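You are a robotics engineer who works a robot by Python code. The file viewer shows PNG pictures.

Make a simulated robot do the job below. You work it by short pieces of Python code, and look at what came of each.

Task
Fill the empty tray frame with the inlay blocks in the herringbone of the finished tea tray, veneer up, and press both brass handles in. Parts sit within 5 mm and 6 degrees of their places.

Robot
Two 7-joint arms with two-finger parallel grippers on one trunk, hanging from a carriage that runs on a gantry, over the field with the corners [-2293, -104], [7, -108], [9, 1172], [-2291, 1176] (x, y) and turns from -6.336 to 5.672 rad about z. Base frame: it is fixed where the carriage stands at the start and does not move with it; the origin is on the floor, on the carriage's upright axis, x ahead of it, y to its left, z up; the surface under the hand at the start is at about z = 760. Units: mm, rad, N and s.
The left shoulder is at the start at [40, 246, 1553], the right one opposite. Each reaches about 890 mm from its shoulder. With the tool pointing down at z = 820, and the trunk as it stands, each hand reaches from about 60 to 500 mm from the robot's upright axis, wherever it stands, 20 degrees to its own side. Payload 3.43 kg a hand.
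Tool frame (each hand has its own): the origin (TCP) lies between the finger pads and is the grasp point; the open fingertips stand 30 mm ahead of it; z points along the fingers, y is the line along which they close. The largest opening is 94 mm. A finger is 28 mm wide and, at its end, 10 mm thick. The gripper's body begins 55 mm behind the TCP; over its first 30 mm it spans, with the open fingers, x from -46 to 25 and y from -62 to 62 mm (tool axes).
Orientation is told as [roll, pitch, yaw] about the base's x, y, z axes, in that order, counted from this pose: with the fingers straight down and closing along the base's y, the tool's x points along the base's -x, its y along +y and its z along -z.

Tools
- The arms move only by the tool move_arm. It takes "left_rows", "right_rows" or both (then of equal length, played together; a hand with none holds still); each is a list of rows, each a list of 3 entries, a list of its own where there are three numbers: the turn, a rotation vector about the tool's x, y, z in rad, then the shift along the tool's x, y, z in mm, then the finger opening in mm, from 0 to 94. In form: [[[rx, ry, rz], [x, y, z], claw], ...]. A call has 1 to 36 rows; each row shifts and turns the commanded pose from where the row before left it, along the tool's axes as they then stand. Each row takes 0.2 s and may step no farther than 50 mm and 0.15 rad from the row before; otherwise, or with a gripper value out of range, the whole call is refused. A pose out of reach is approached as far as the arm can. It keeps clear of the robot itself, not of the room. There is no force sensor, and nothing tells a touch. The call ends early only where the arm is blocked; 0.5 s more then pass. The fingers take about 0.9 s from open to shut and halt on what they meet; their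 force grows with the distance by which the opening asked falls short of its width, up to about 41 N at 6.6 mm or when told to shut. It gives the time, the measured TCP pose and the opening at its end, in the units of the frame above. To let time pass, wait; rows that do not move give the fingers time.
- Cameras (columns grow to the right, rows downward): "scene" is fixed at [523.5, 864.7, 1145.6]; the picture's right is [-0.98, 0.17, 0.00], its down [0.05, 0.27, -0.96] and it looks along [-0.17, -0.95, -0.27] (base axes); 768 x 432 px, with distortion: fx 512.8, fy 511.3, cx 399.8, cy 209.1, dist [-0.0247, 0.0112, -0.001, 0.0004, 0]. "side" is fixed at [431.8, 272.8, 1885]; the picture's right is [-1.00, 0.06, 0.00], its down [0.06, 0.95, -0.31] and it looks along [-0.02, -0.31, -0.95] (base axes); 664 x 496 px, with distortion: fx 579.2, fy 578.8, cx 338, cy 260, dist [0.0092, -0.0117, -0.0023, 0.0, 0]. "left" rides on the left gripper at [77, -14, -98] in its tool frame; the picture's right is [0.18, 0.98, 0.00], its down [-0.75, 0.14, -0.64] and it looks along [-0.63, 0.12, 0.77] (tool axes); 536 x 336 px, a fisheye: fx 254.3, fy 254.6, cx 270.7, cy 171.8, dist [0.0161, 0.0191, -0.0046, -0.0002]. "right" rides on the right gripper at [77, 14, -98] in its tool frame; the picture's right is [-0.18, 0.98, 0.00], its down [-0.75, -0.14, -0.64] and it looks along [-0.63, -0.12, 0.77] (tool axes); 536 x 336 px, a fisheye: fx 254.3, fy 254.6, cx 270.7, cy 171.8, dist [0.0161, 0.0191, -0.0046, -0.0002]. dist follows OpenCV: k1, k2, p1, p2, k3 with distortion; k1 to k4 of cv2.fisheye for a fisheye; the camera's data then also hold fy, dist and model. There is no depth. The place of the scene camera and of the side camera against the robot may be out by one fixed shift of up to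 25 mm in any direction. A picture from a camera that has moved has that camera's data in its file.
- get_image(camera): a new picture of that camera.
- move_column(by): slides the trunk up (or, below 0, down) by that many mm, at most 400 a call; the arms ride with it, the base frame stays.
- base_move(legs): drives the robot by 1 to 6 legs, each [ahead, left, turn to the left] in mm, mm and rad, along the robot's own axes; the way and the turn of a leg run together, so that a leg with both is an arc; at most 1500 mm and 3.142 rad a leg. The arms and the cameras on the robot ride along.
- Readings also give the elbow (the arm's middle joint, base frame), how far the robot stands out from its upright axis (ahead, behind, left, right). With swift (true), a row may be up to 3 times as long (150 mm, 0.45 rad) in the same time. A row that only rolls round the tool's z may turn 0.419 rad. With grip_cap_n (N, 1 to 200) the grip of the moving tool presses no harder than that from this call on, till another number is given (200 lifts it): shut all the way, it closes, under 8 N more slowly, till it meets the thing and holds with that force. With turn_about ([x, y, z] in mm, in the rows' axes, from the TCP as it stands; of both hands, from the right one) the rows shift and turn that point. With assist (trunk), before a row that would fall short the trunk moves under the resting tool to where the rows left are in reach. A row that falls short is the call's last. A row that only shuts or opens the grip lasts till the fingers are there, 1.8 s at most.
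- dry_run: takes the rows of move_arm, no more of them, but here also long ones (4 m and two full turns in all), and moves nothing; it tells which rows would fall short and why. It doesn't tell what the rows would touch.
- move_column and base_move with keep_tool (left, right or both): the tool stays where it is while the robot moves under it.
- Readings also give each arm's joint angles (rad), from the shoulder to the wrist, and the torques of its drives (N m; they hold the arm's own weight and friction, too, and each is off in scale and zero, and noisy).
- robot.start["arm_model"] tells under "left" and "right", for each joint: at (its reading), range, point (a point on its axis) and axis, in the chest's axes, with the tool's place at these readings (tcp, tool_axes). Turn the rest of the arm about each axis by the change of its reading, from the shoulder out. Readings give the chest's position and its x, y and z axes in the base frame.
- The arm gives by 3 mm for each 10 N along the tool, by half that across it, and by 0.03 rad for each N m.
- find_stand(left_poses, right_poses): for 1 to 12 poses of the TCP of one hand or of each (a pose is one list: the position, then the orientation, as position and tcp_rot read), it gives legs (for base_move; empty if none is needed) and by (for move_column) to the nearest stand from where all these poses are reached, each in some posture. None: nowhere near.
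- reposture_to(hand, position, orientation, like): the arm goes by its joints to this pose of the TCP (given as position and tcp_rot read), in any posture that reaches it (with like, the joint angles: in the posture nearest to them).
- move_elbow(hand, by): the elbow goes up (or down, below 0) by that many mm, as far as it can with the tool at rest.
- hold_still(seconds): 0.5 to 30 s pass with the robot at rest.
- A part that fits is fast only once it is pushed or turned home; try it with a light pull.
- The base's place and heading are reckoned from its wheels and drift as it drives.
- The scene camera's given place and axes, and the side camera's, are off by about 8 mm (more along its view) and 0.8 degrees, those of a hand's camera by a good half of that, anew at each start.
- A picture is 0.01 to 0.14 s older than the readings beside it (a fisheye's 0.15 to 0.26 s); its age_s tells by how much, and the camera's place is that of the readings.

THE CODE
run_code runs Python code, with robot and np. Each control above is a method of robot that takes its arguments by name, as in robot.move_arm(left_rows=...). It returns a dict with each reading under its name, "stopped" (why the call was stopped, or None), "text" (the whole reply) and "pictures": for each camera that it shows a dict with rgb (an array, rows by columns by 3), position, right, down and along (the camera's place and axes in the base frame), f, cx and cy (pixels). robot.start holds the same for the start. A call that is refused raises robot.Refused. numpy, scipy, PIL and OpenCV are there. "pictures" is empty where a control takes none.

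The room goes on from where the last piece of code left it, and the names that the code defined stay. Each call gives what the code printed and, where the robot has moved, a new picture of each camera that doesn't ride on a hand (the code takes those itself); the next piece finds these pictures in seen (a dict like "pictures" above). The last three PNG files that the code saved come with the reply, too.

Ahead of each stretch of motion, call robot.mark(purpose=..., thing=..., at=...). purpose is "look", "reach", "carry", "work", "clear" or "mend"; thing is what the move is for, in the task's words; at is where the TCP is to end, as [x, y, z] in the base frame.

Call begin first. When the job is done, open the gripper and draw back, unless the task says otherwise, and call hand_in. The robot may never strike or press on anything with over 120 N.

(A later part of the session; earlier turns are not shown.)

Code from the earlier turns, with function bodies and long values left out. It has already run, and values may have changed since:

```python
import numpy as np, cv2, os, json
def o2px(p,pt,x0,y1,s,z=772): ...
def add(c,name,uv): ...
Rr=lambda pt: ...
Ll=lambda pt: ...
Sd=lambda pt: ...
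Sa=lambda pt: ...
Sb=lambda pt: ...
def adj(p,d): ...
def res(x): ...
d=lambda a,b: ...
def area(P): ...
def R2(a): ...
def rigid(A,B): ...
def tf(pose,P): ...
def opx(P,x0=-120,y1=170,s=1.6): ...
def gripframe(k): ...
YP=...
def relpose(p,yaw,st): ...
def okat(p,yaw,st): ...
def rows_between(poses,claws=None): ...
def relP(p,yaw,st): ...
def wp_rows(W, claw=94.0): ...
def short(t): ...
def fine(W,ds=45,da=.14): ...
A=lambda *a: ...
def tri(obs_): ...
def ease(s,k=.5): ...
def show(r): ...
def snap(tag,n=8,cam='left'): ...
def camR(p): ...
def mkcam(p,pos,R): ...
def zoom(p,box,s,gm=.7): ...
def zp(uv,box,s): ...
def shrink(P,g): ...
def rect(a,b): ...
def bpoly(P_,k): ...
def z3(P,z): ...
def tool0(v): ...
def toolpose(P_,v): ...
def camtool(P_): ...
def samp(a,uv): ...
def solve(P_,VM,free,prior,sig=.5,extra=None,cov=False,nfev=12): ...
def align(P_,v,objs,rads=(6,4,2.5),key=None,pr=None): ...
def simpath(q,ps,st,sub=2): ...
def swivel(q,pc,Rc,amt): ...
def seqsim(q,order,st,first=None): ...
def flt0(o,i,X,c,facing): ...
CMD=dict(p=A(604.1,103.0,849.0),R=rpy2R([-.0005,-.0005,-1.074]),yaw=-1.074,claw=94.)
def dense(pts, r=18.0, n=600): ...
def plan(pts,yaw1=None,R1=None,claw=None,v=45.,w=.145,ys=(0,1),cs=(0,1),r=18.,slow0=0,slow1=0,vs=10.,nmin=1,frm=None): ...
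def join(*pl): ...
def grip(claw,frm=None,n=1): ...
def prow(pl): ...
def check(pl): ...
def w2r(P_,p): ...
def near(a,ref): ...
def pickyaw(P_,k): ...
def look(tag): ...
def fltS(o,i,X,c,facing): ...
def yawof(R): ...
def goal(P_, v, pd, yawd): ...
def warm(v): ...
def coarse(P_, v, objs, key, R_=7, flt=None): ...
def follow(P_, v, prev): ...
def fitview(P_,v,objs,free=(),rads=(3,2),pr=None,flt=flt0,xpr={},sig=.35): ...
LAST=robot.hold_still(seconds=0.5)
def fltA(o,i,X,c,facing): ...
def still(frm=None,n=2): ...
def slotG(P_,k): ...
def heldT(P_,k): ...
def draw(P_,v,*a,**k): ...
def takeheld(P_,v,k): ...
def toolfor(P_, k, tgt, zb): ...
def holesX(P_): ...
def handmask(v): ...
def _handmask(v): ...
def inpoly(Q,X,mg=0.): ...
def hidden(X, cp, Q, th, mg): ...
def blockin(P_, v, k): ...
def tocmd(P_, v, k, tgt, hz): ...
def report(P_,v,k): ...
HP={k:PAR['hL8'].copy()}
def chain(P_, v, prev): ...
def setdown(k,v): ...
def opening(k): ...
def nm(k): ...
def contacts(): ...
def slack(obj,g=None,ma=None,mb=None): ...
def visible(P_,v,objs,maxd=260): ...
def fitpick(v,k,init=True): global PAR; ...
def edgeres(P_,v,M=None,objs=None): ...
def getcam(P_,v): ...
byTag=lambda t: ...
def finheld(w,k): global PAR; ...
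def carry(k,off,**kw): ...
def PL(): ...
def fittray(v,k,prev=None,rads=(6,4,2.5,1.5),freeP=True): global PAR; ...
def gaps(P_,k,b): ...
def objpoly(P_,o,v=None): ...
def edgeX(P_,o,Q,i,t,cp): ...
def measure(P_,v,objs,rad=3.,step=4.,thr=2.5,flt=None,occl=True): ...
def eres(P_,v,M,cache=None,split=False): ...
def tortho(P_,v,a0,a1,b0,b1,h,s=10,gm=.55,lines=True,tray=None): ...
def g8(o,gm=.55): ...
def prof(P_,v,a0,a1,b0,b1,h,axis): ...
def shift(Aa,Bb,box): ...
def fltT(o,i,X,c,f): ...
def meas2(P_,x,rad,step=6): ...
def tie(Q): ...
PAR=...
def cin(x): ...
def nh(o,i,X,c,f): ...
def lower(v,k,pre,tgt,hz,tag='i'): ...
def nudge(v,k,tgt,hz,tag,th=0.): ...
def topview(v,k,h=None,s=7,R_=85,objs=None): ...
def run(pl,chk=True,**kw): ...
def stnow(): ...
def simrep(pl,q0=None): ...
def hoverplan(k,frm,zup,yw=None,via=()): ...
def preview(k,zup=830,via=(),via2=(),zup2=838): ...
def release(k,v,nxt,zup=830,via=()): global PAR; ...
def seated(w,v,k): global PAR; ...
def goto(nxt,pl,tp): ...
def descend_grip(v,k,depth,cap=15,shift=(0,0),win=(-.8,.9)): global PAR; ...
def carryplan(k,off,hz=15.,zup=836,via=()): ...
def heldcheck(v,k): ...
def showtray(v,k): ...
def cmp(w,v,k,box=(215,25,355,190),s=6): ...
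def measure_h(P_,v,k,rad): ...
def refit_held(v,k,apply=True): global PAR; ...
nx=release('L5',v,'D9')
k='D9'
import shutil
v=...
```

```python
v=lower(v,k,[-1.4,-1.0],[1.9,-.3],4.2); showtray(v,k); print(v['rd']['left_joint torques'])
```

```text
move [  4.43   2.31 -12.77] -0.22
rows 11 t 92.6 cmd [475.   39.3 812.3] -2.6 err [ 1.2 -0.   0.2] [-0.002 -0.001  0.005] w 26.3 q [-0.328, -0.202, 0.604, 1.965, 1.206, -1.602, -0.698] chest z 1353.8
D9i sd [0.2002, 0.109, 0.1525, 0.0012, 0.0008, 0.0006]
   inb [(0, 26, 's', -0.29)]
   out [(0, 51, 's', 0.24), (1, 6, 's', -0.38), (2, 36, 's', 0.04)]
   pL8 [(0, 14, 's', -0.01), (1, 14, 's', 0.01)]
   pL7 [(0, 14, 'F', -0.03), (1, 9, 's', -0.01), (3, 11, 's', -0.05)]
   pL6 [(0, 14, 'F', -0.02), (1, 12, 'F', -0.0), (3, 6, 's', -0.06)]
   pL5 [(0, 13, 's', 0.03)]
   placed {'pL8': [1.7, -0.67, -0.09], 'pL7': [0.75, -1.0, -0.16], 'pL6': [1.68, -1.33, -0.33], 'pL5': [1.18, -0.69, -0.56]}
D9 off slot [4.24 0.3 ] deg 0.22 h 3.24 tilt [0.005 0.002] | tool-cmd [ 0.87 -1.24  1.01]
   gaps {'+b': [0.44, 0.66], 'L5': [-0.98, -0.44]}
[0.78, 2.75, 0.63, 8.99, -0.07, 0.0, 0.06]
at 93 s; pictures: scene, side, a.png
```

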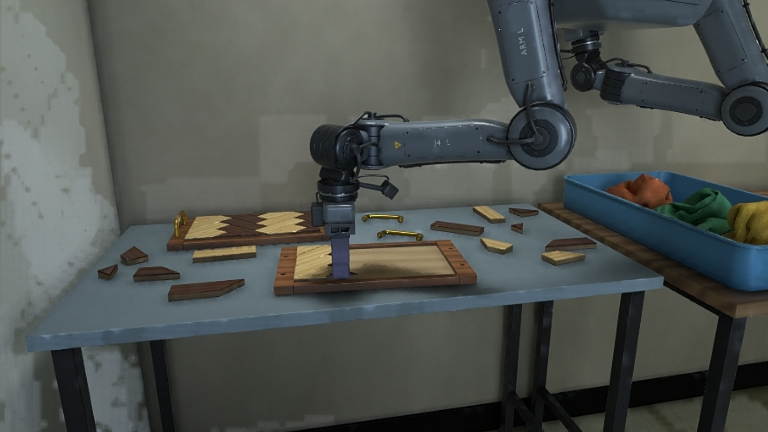

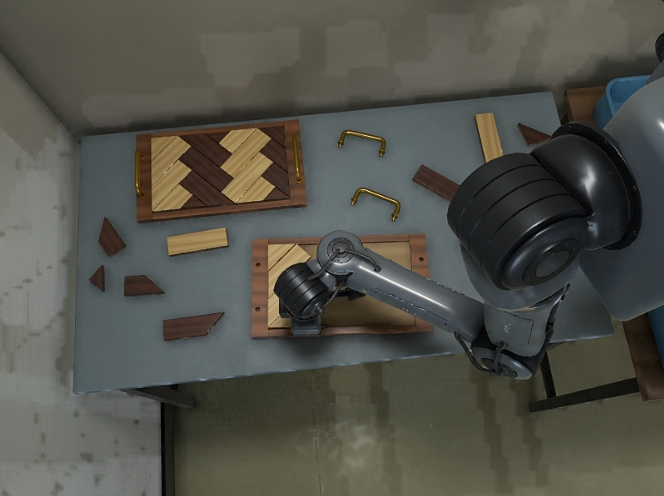

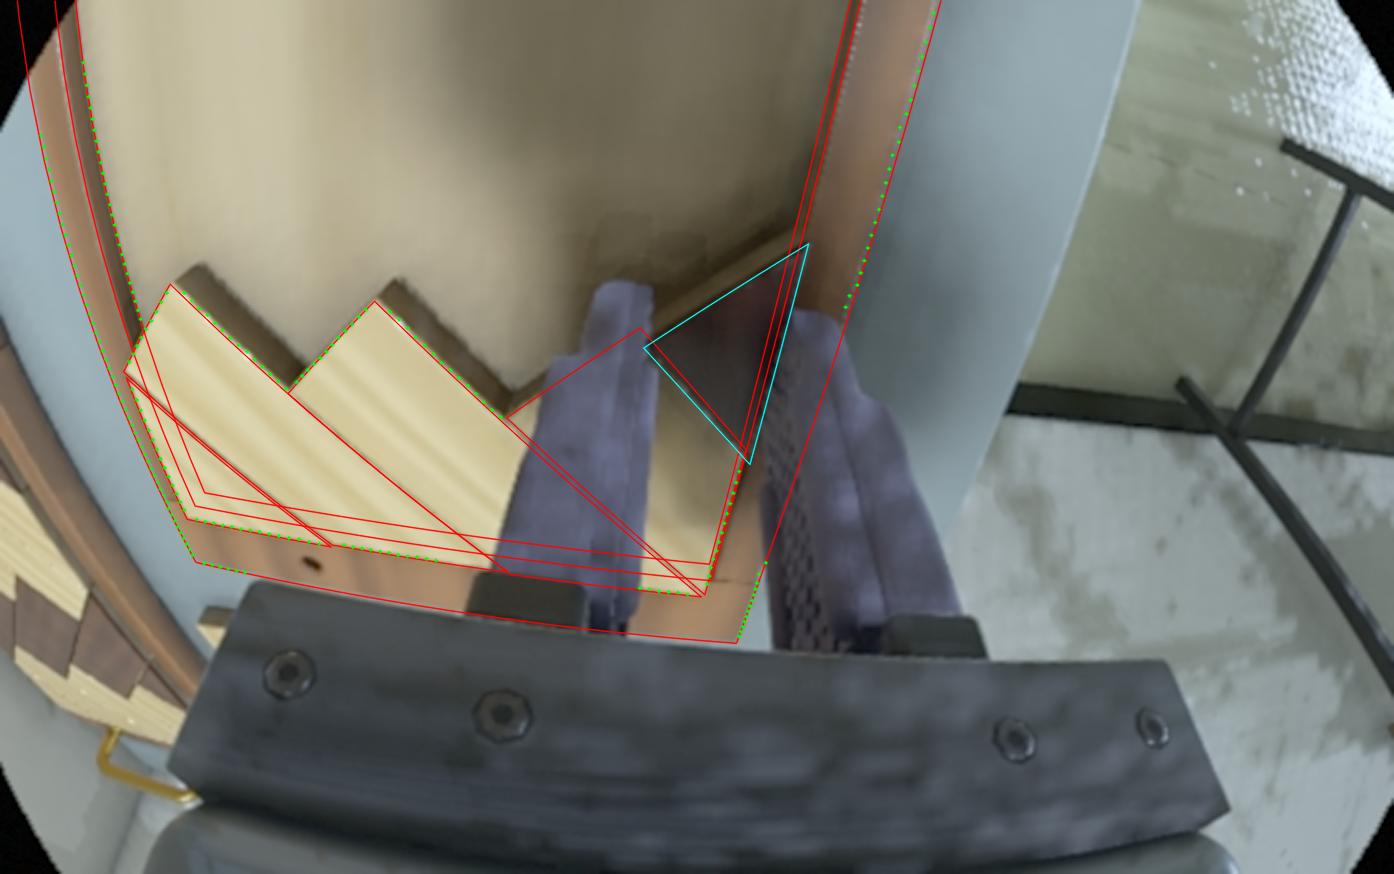

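```python
v=nudge(v,k,[2.6,-.1],3.9,'j'); refit_held(v,k,False); showtray(v,k)
```

```text
move [-1.65 -0.36  0.66] -0.22
rows 4 t 93.5 cmd [473.3  39.  813. ] -2.8 err [-1.   0.6  0.3] [-0.003  0.     0.001] w 26.3 q [-0.335, -0.204, 0.599, 1.974, 1.204, -1.604, -0.702] chest z 1353.9
D9j sd [0.2074, 0.1105, 0.1539, 0.0012, 0.0008, 0.0006]
   inb [(0, 27, 's', -0.26)]
   out [(0, 52, 's', 0.23), (1, 5, 's', -0.55), (2, 35, 's', 0.03)]
   pL8 [(0, 14, 's', 0.0), (1, 13, 's', -0.01)]
   pL7 [(0, 14, 'F', -0.09), (1, 9, 's', 0.01), (3, 10, 's', -0.05)]
   pL6 [(0, 13, 'F', -0.03), (1, 11, 'F', -0.01), (3, 7, 's', -0.05)]
   pL5 [(0, 13, 's', -0.0)]
   placed {'pL8': [1.76, -0.72, -0.11], 'pL7': [0.92, -1.1, -0.18], 'pL6': [1.82, -1.38, -0.39], 'pL5': [1.18, -0.66, -0.76]}
D9 off slot [2.49 0.36] deg -0.28 h 4.46 tilt [0.0052 0.0015] | tool-cmd [ 0.77 -0.8   1.57]
   gaps {'+b': [0.36, 0.62], 'L5': [0.29, 0.62]}
held change [ 0.543 -0.268  0.103 -0.    -0.002  0.001]
   hD9 [(1, 14, 's', -0.05), (2, 4, 's', -0.1)]
D9 off slot [1.95 0.1 ] deg -0.32 h 4.36 tilt [0.0034 0.0011] | tool-cmd [ 0.77 -0.8   1.57]
   gaps {'+b': [0.59, 0.9], 'L5': [0.5, 0.8]}
at 94 s; pictures: scene, side, b.png, a.png
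```

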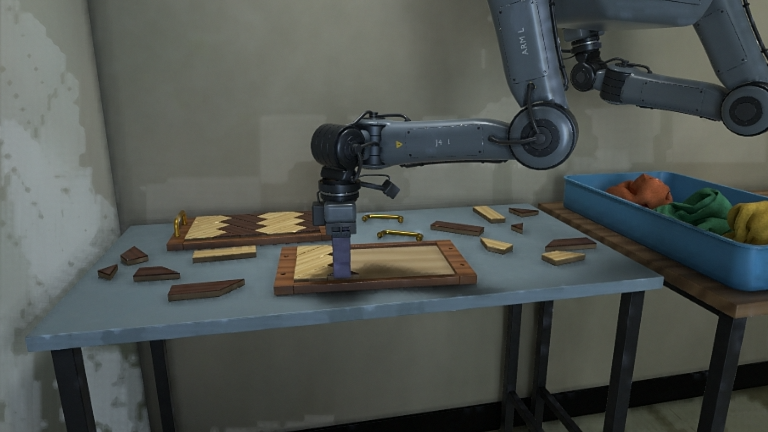

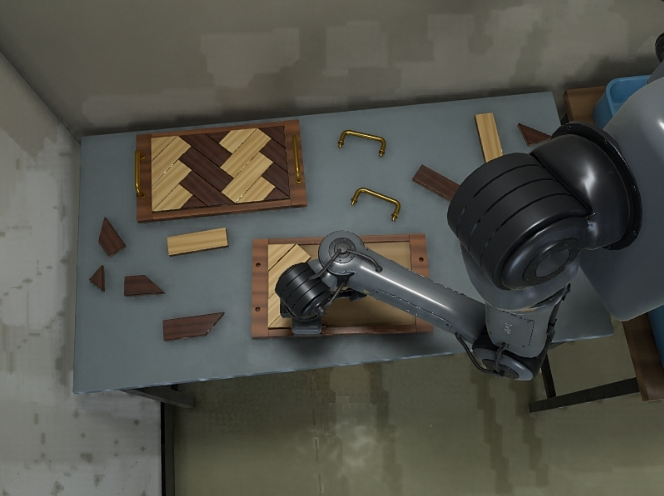

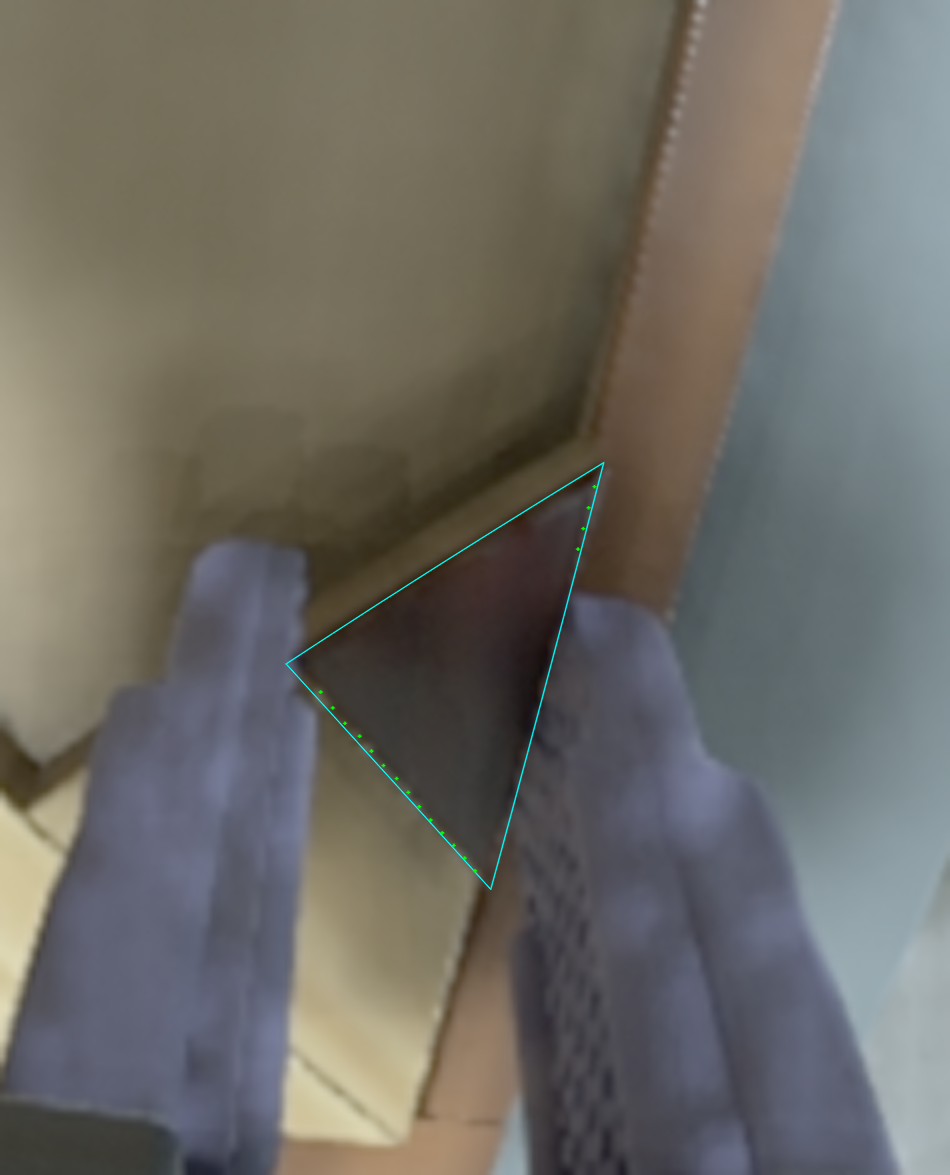

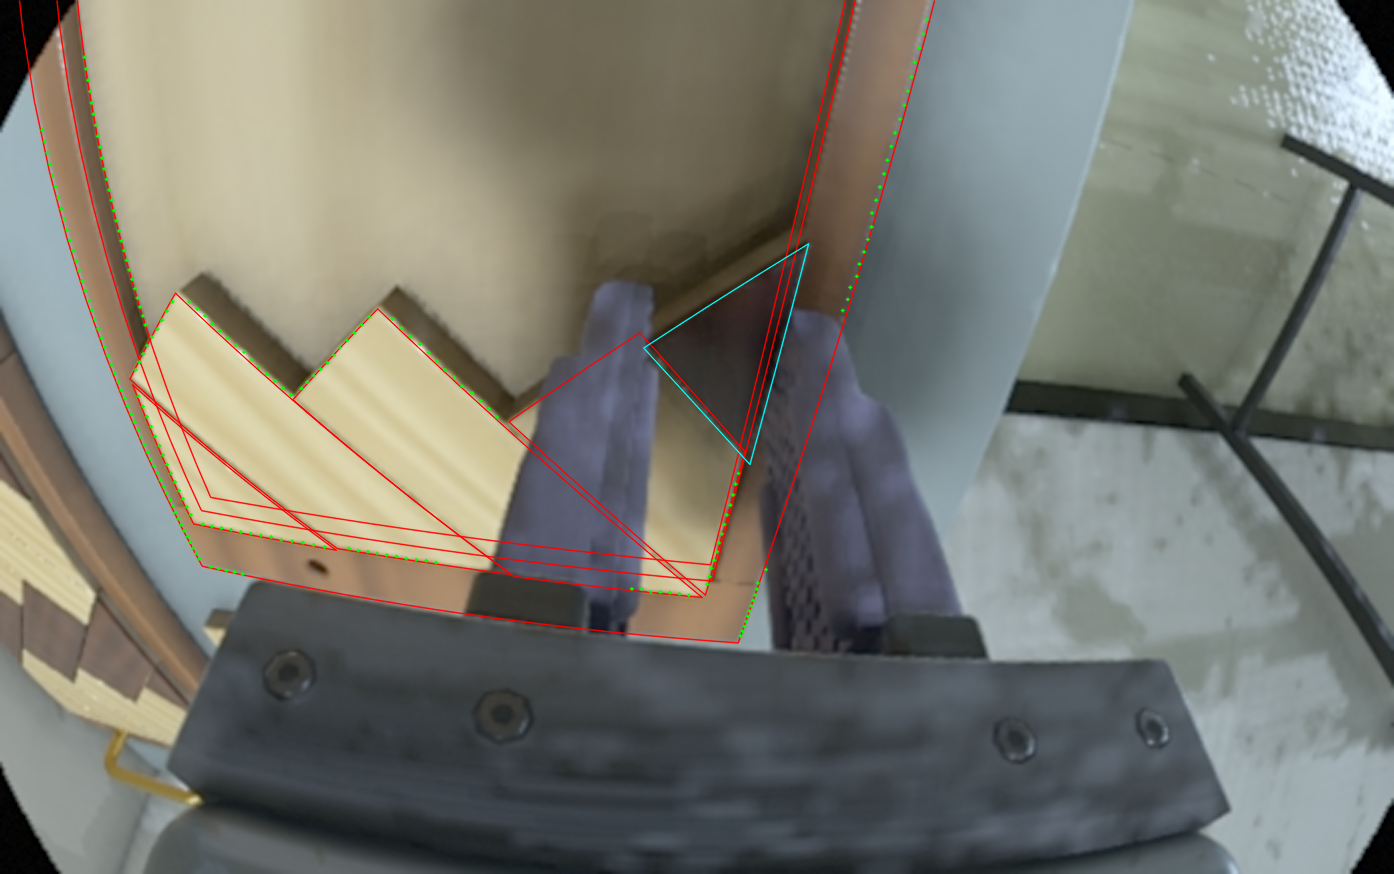

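```python
preview('D8')
nx=release('D9',v,'D8')
if nx: v=goto('D8',*nx); edgeres(PAR,v)
```

```text
D8 (4, -45) 14 9 | reach: ok | all: ('22', " meet the robot's body", '18.0') 
     J1 -0.40 J2 -0.18 J3 0.52..0.94 J4 1.25..2.01 J5 1.00..1.21 J6 -1.74 J7 -0.70..-0.60 err 0 elbow r 208 end [ 0.2   0.23  0.94  1.25  1.   -1.54 -0.7 ] 
     J1 -0.46 J2 -0.26 J3 0.45..0.98 J4 1.21..2.09 J5 0.97..1.21 J6 -1.76 J7 -1.17..-0.60 err 0 elbow r 184 end [-0.4  -0.26  0.52  2.03  0.99 -1.55 -1.17]
rows 1 t 94.3 cmd [473.3  39.  813. ] -2.8 err [-1.   0.5  0.2] [-0.003  0.     0.001] w 52.1 q [-0.335, -0.204, 0.599, 1.974, 1.204, -1.604, -0.702] chest z 1353.9
seated D9 [2.76 0.17] -0.31 moved [ 0.268 -0.192 -0.001]
   pD9 [(0, 18, 'F', 0.0), (2, 6, 's', -0.01)]
   gaps {'+b': [0.54, 0.83], 'L5': [-0.03, 0.28]}
rows 13 t 97.0 cmd [707.9  35.9 810.8] 4.5 err [0.7 0.7 0.5] [ 0.002 -0.002 -0.005] w 52.1 q [0.188, 0.23, 0.942, 1.26, 0.939, -1.543, -0.646] chest z 1353.9
D8 seen {'bD8': (85, 0.39), 'bL2': (58, 0.05), 'bD3': (16, 0.07)} tool-cmd [1.24 1.08 0.62] rpy [-0.0003 -0.0014] sd z 0.28
   bD8 [(0, 44, 's', 0.2), (1, 14, 's', 0.03), (2, 27, 's', 0.14)]
   bL2 [(1, 18, 's', 0.07), (2, 8, 's', 0.05), (3, 32, 'F', 0.04)]
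   bD3 [(0, 11, 'F', 0.04), (1, 5, 's', -0.08)]
at 97 s; pictures: scene, side, a.png, b.png
```

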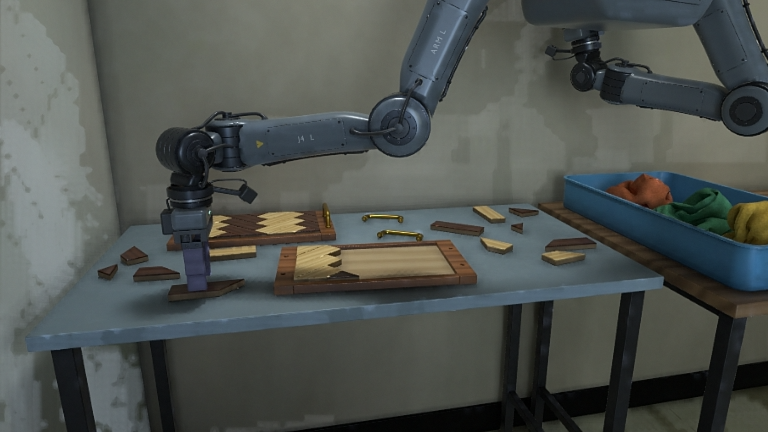

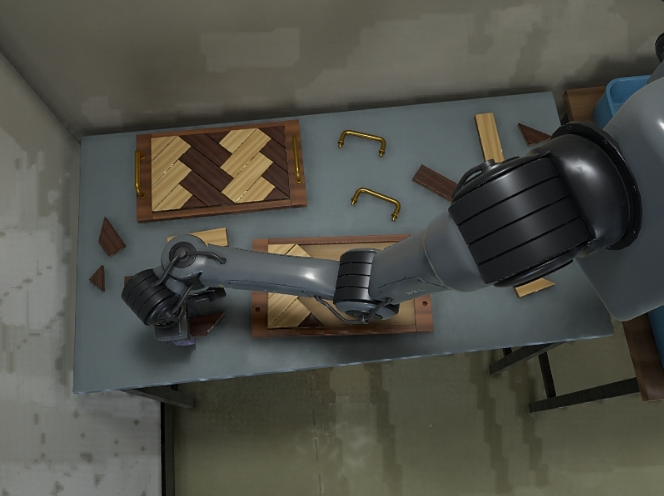

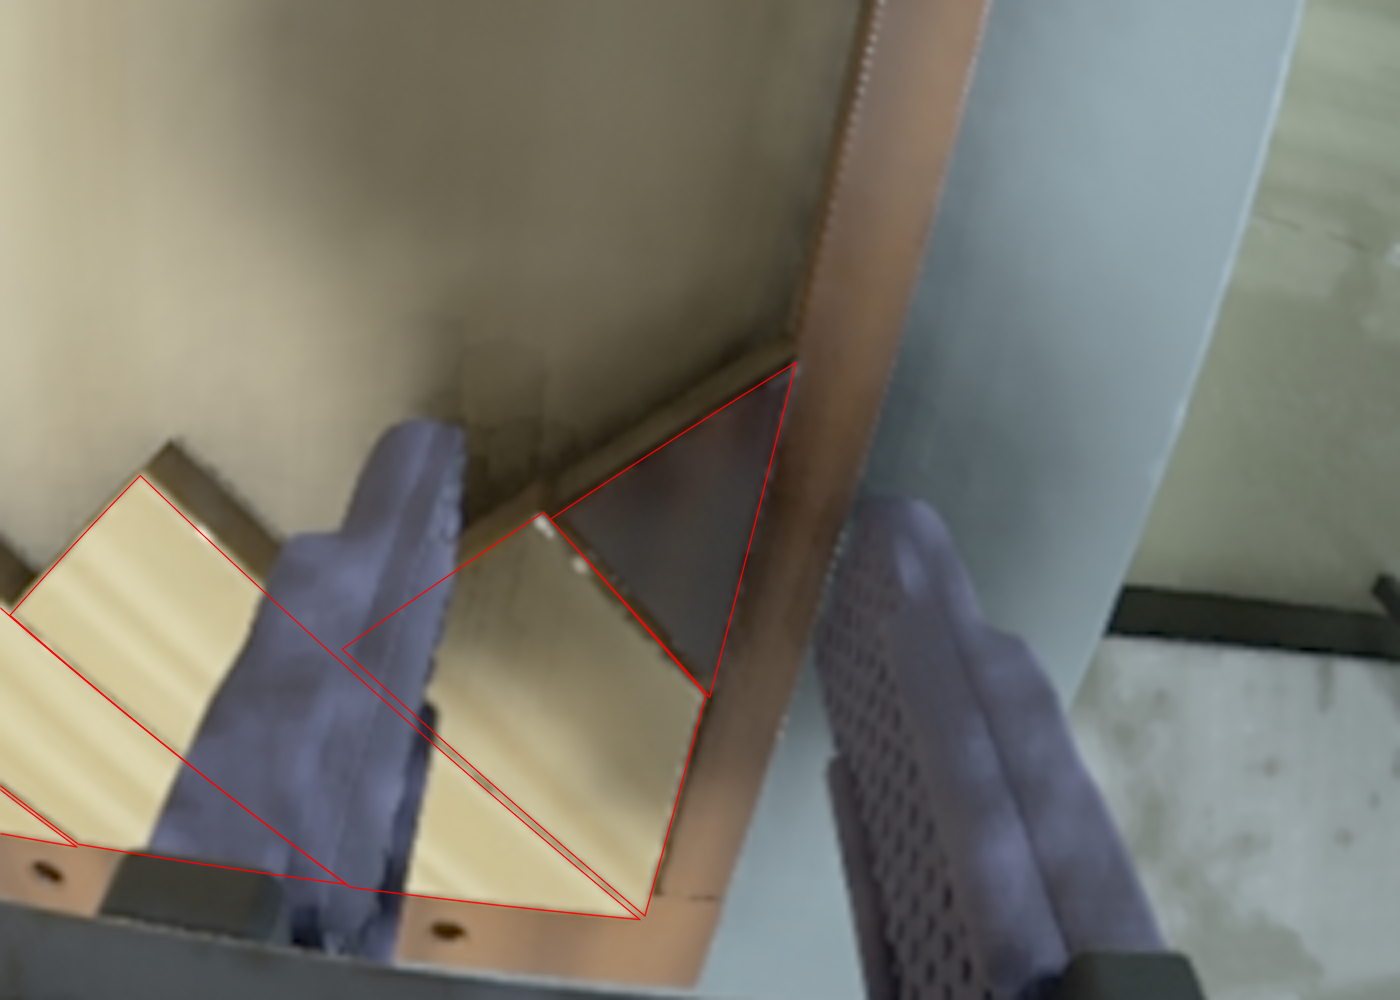

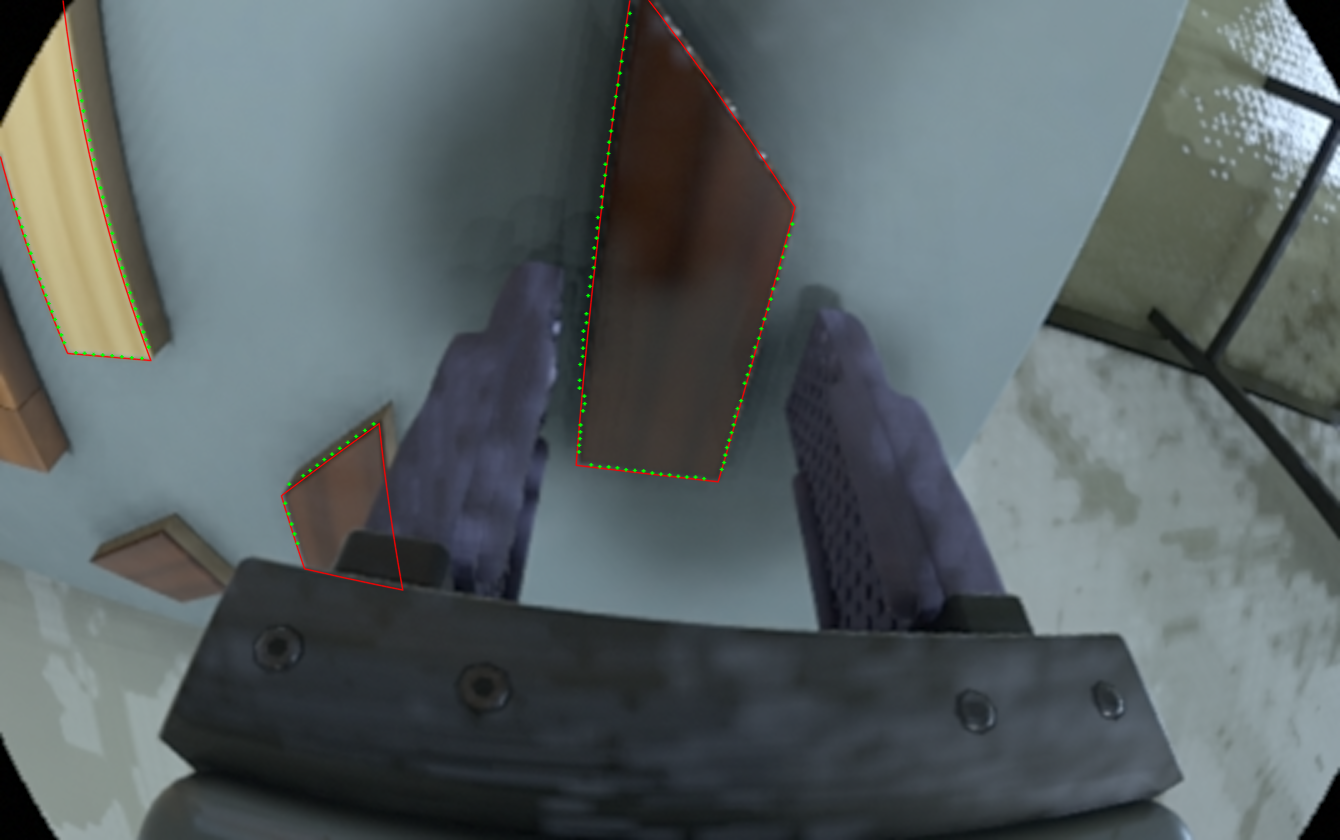

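```python
import inspect, time
def prev2(k,zup=838,via=(),ys=(.07,.94),zend=812,yaw=None):
    e=dict(CMD); y1=np.radians(YP[k][1] if yaw is None else yaw); G=w2r(PAR,np.r_[tf(PAR['tray'],slotG(PAR,k)),zend])
    p2=plan([np.r_[e['p'][:2],800]],frm=e); p3=plan([np.r_[e['p'][:2],zup]]+[np.r_[x,zup] for x in via]+[np.r_[G[:2],zup],G],y1,ys=ys,frm=p2['end'],r=[20]+[80]*len(via)+[20])
    al=join(p2,p3); t=check(al); print(G.round(0),len(al['ps']),short(t),simrep(al)); return t
print(prev2('D8'))
prev2('D8',zup=826)
prev2('D8',zup=826,ys=(.07,.6))
```

```text
[449.  17. 812.] 10 ok J1 -0.46 J2 -0.28 J3 0.48..0.98 J4 1.23..2.10 J5 0.89..1.00 J6 -1.75 J7 -1.10..-0.64 err 0 elbow r 179 end [-0.4  -0.28  0.54  2.04  0.89 -1.55 -1.1 ]
every row is in reach
[449.  17. 812.] 10 ok J1 -0.42 J2 -0.29 J3 0.53..0.98 J4 1.23..2.06 J5 0.86..0.99 J6 -1.70 J7 -1.08..-0.65 err 0 elbow r 177 end [-0.4  -0.29  0.55  2.04  0.86 -1.54 -1.08]
[449.  17. 812.] 12 ok J1 -0.41 J2 -0.30 J3 0.55..0.98 J4 1.23..2.07 J5 0.77..0.97 J6 -1.69 J7 -1.10..-0.65 err 0 elbow r 175 end [-0.4  -0.3   0.56  2.05  0.82 -1.54 -1.05]
at 97 s; pictures: scene, side
```

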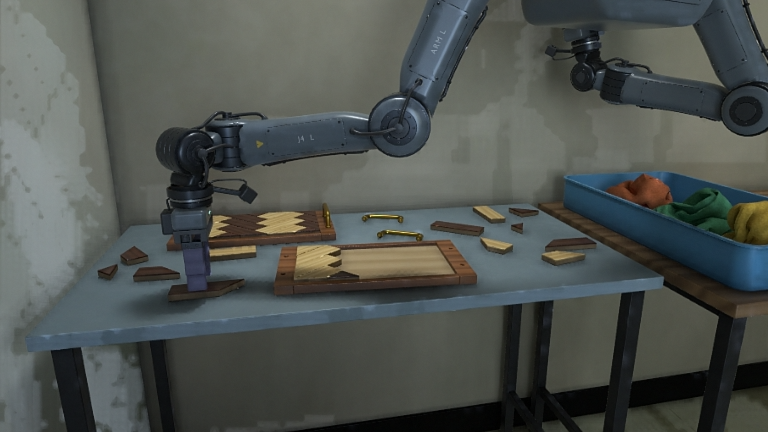

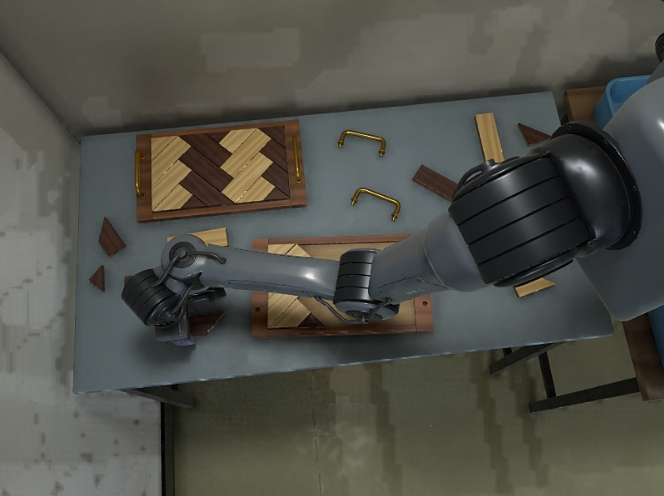

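```python
k='D8'; w=descend_grip(v,k,3.2)
```

```text
move [ -1.23  -1.47 -10.82] 0.69
rows 6 t 98.3 cmd [706.7  34.5 800. ] 5.2 err [ 0.2 -0.6  1.4] [ 0.002 -0.003 -0.001] w 52.1 q [0.211, 0.213, 0.972, 1.234, 0.923, -1.497, -0.639] chest z 1353.9
depth 3.75
rows 1 t 100.1 cmd [706.7  34.5 800. ] 5.2 err [ 0.2 -0.6  1.4] [ 0.002 -0.003 -0.001] w 38.4 q [0.211, 0.213, 0.972, 1.234, 0.923, -1.497, -0.639] chest z 1353.9
block moved [ 0.477 -1.292 -0.014]
held D8 [-1.01 -0.5  26.52] depth 3.48
held [-1.095 -0.49  26.671  0.001 -0.001 -0.001] depth 3.33
   hD8 [(0, 20, 's', -0.04), (1, 14, 's', -0.0), (2, 15, 's', -0.09)]
at 100 s; pictures: scene, side, a.png
```

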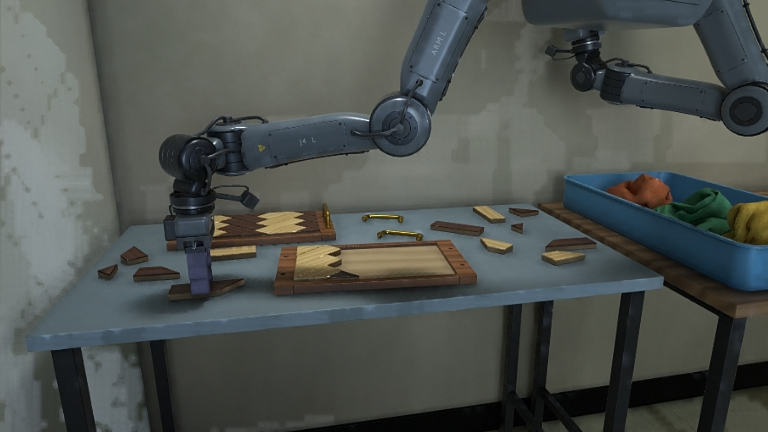

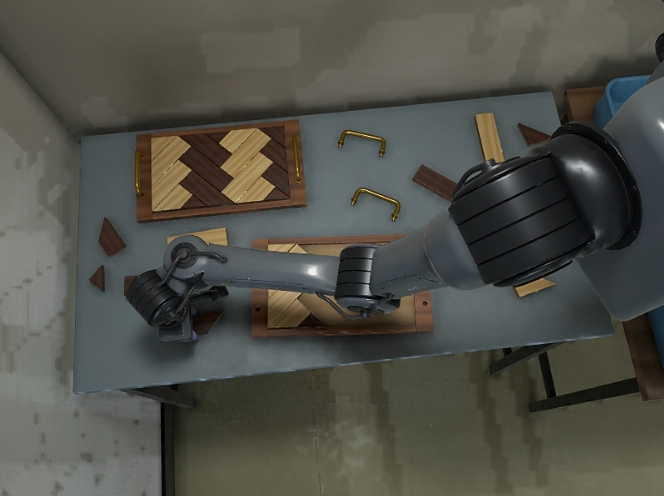

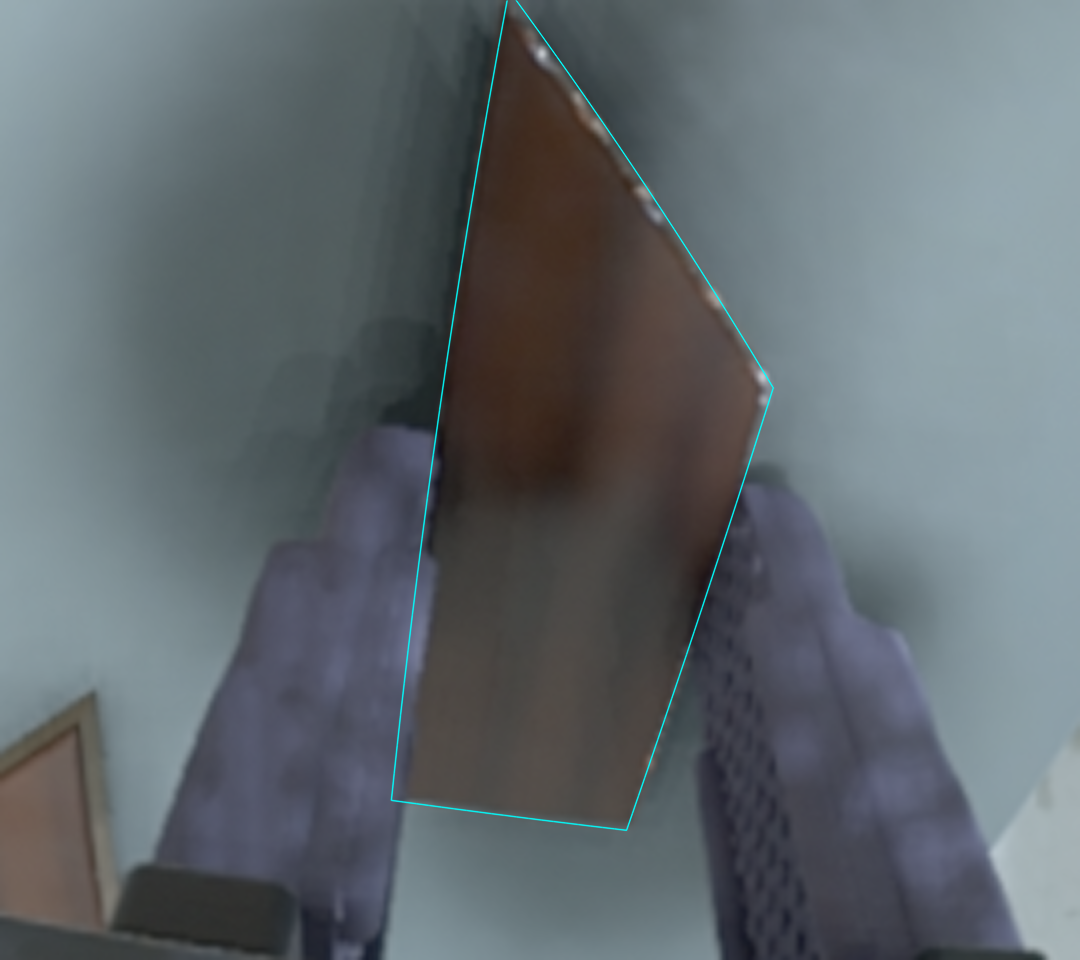

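```python
v=carry(k,A(-.8,-.8),zup=832)
if v is not None:
    fittray(v,k); heldcheck(v,k); showtray(v,k)
```

```text
rows 15 t 103.2 cmd [447.4  17.6 825.3] -45.7 err [ 0.7 -0.9  2.1] [-0.006  0.     0.003] w 38.4 q [-0.443, -0.211, 0.464, 2.077, 1.016, -1.602, -1.134] chest z 1353.5
D8h sd [0.3548, 0.1129, 0.2134, 0.0017, 0.0009, 0.0006]
   in [(0, 3, 's', 0.48)]
   inb [(0, 45, 's', -0.23)]
   out [(0, 43, 's', 0.26), (1, 3, 's', 0.11), (2, 64, 's', 0.02)]
   pL7 [(0, 1, 'F', -1.06), (3, 8, 's', -0.11)]
   pL6 [(1, 4, 's', -0.05)]
   placed {'pL7': [0.72, -1.15, -0.05], 'pL6': [1.95, -1.25, -0.37]}
D8 off slot [-0.45 -1.85] deg 0.22 h 15.84 tilt [-0.0003  0.0034] | tool-cmd [ 0.31 -1.02  0.84]
   gaps {'+b': [2.73, 2.94], 'D9': [4.35, 4.72], 'L5': [2.29, 2.97], 'L6': [1.62, 2.03]}
   hD8 [(0, 22, 's', 0.06), (1, 14, 's', -0.11), (2, 15, 's', 0.21)]
at 103 s; pictures: scene, side, a.png
```

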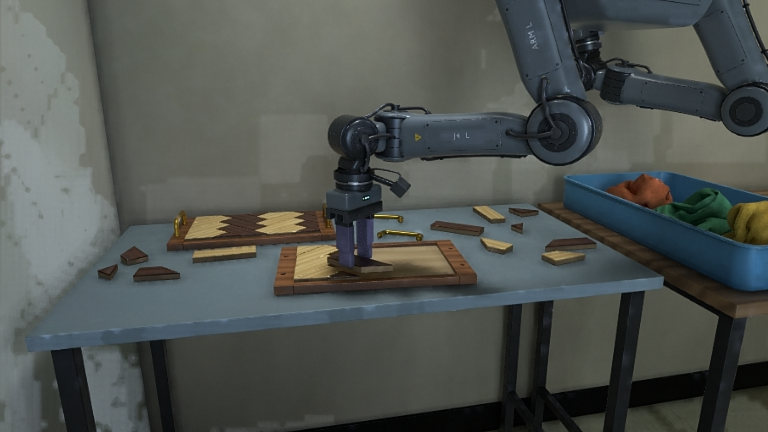

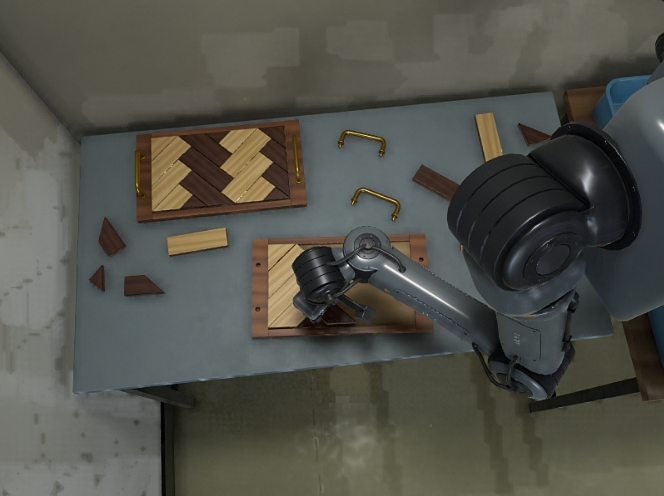

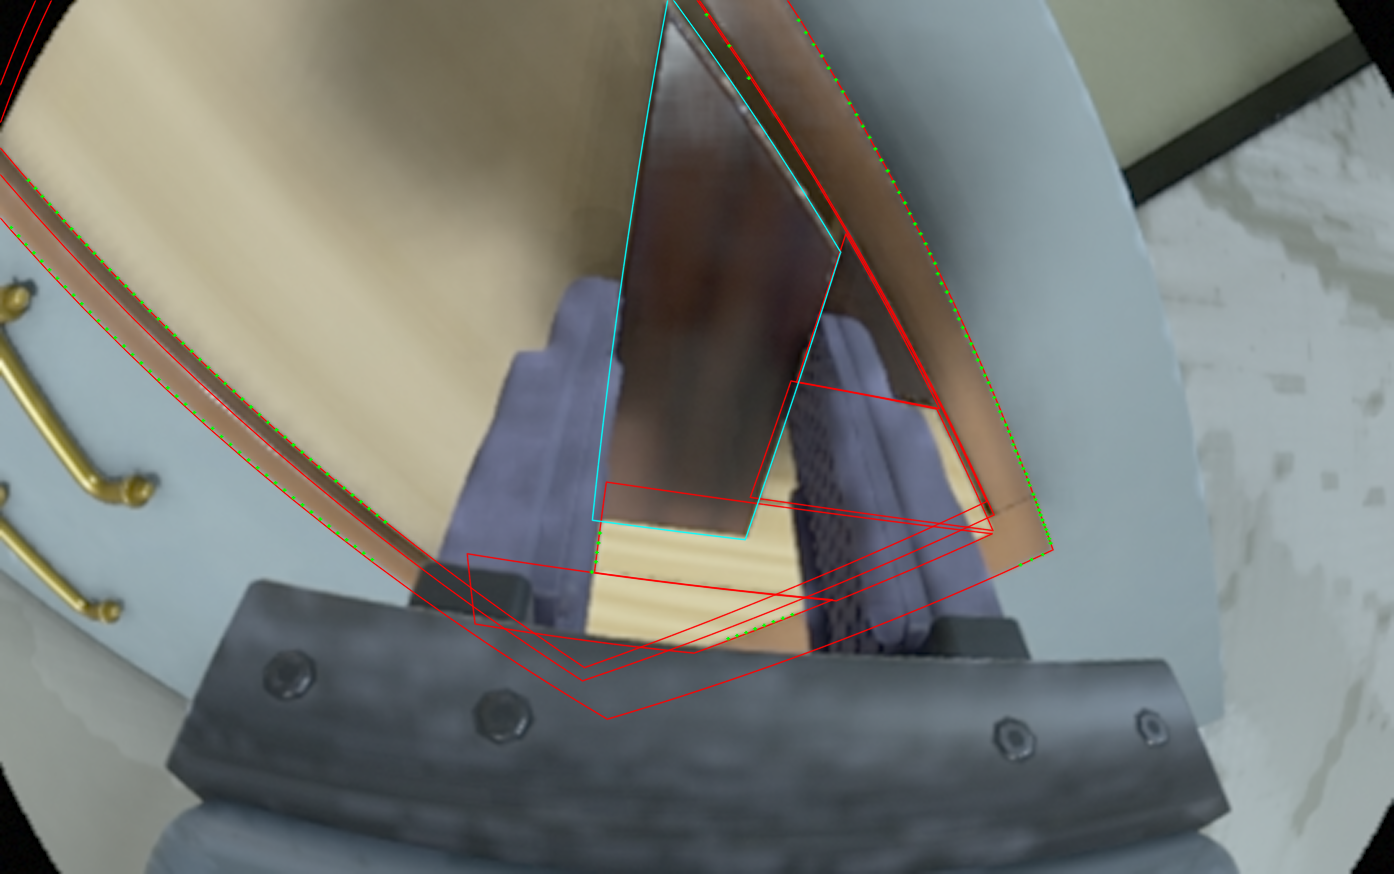

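```python
v=lower(v,k,A(-.6,-1.2),A(1.4,-.9),4.2); heldcheck(v,k); showtray(v,k)
preview('D7',via=[(320,-100)],via2=[(320,-100)])
```

```text
move [  1.88   0.91 -11.64] -0.22
rows 10 t 105.3 cmd [449.3  18.5 813.6] -45.9 err [ 0.3  0.4 -0.4] [-0.004  0.001 -0.002] w 38.4 q [-0.387, -0.211, 0.48, 2.012, 1.199, -1.576, -1.342] chest z 1353.5
D8i sd [0.3456, 0.0819, 0.182, 0.0015, 0.0009, 0.0006]
   inb [(0, 45, 's', -0.22)]
   out [(0, 39, 's', 0.33), (1, 2, 's', -0.15), (2, 64, 's', 0.01)]
   pL7 [(3, 2, 's', -0.31)]
   pL6 [(1, 7, 's', -0.09)]
   placed {'pL7': [0.56, -1.15, 0.08], 'pL6': [2.24, -0.97, -0.47]}
D8 off slot [ 0.34 -1.14] deg -0.27 h 4.01 tilt [-0.0002 -0.0008] | tool-cmd [-0.75 -1.36  0.65]
   gaps {'+b': [1.7, 1.95], 'D9': [3.37, 3.4], 'L5': [1.65, 1.99], 'L6': [1.65, 1.79]}
   hD8 [(0, 22, 's', 0.18), (1, 14, 's', -0.09), (2, 15, 's', 0.42)]
D7 (-36, -45) 17 11 | reach: ok | all: ok 
     J1 -0.53 J2 -0.18 J3 -0.96..0.45 J4 1.74..2.11 J5 1.18..1.29 J6 -1.74 J7 -1.31..0.35 err 0 elbow r 209 end [-0.01  0.16 -0.9   1.74  1.18 -1.66  0.29] 
     J1 -0.53 J2 -0.18 J3 -0.98..0.45 J4 1.71..2.11 J5 1.17..1.45 J6 -1.77 J7 -1.31..0.35 err 0 elbow r 209 end [-0.37 -0.02  0.2   1.95  1.45 -1.63 -1.24]
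at 105 s; pictures: scene, side, a.png
```

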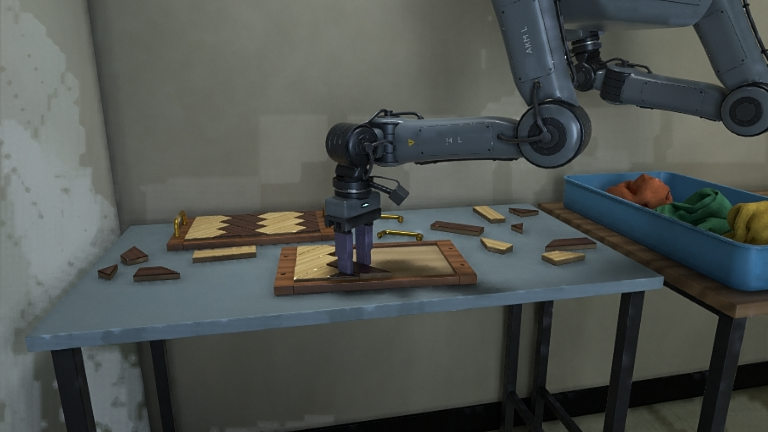

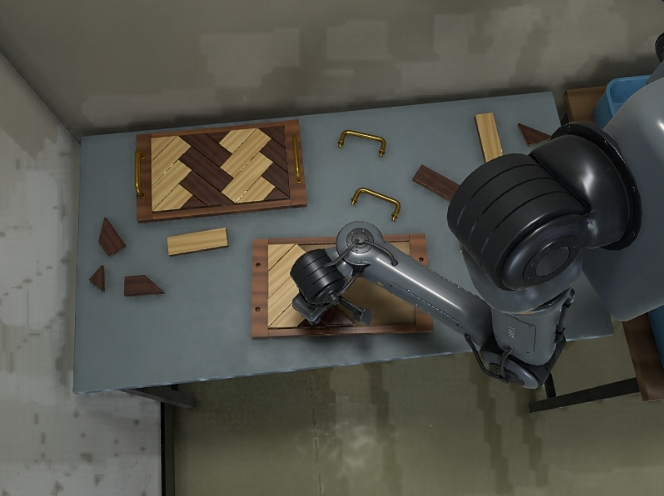

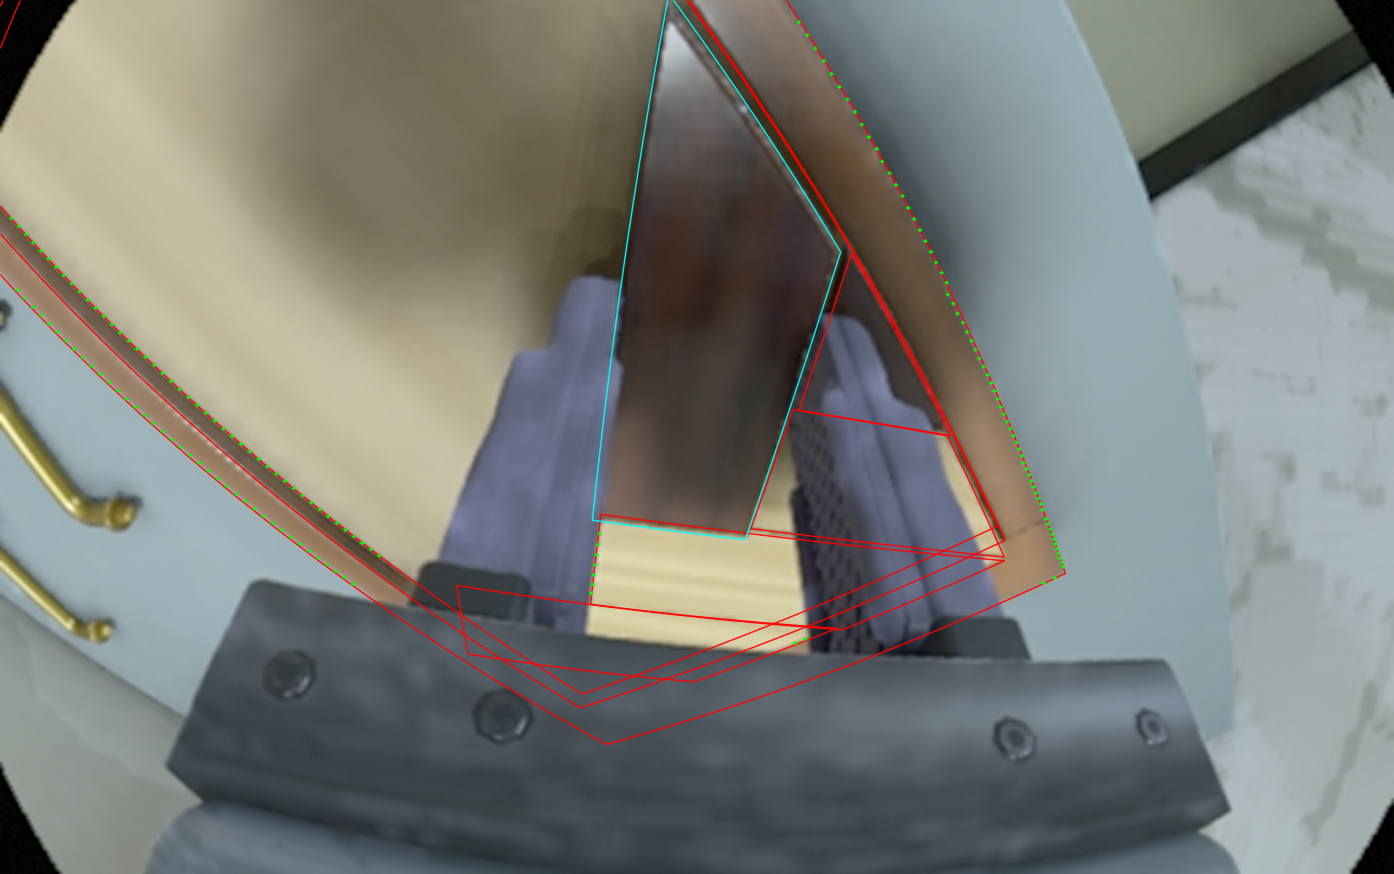

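```python
v=nudge(v,k,A(1.7,-.7),3.9,'j'); heldcheck(v,k); showtray(v,k)
```

```text
move [ 1.36  0.4  -0.11] 0.27
rows 4 t 106.2 cmd [450.6  18.9 813.5] -45.6 err [ 0.9  1.6 -0.2] [-0.004  0.001 -0.006] w 38.4 q [-0.384, -0.213, 0.485, 2.012, 1.197, -1.578, -1.347] chest z 1353.5
D8j sd [0.3531, 0.0814, 0.1831, 0.0015, 0.0008, 0.0006]
   inb [(0, 45, 's', -0.21)]
   out [(0, 39, 's', 0.3), (1, 2, 's', -0.08), (2, 65, 's', -0.01)]
   pL7 [(3, 2, 's', -0.61)]
   pL6 [(1, 7, 's', -0.08)]
   placed {'pL7': [0.39, -1.15, 0.21], 'pL6': [2.54, -0.67, -0.57]}
D8 off slot [ 0.22 -0.34] deg -0.3 h 4.42 tilt [ 0.0001 -0.0044] | tool-cmd [-2.21 -1.08  1.17]
   gaps {'+b': [0.87, 1.15], 'D9': [2.9, 2.9], 'L5': [1.2, 1.52], 'L6': [2.23, 2.42]}
   hD8 [(0, 22, 's', 0.22), (1, 14, 's', -0.09), (2, 15, 's', 0.31)]
at 106 s; pictures: scene, side, a.png
```

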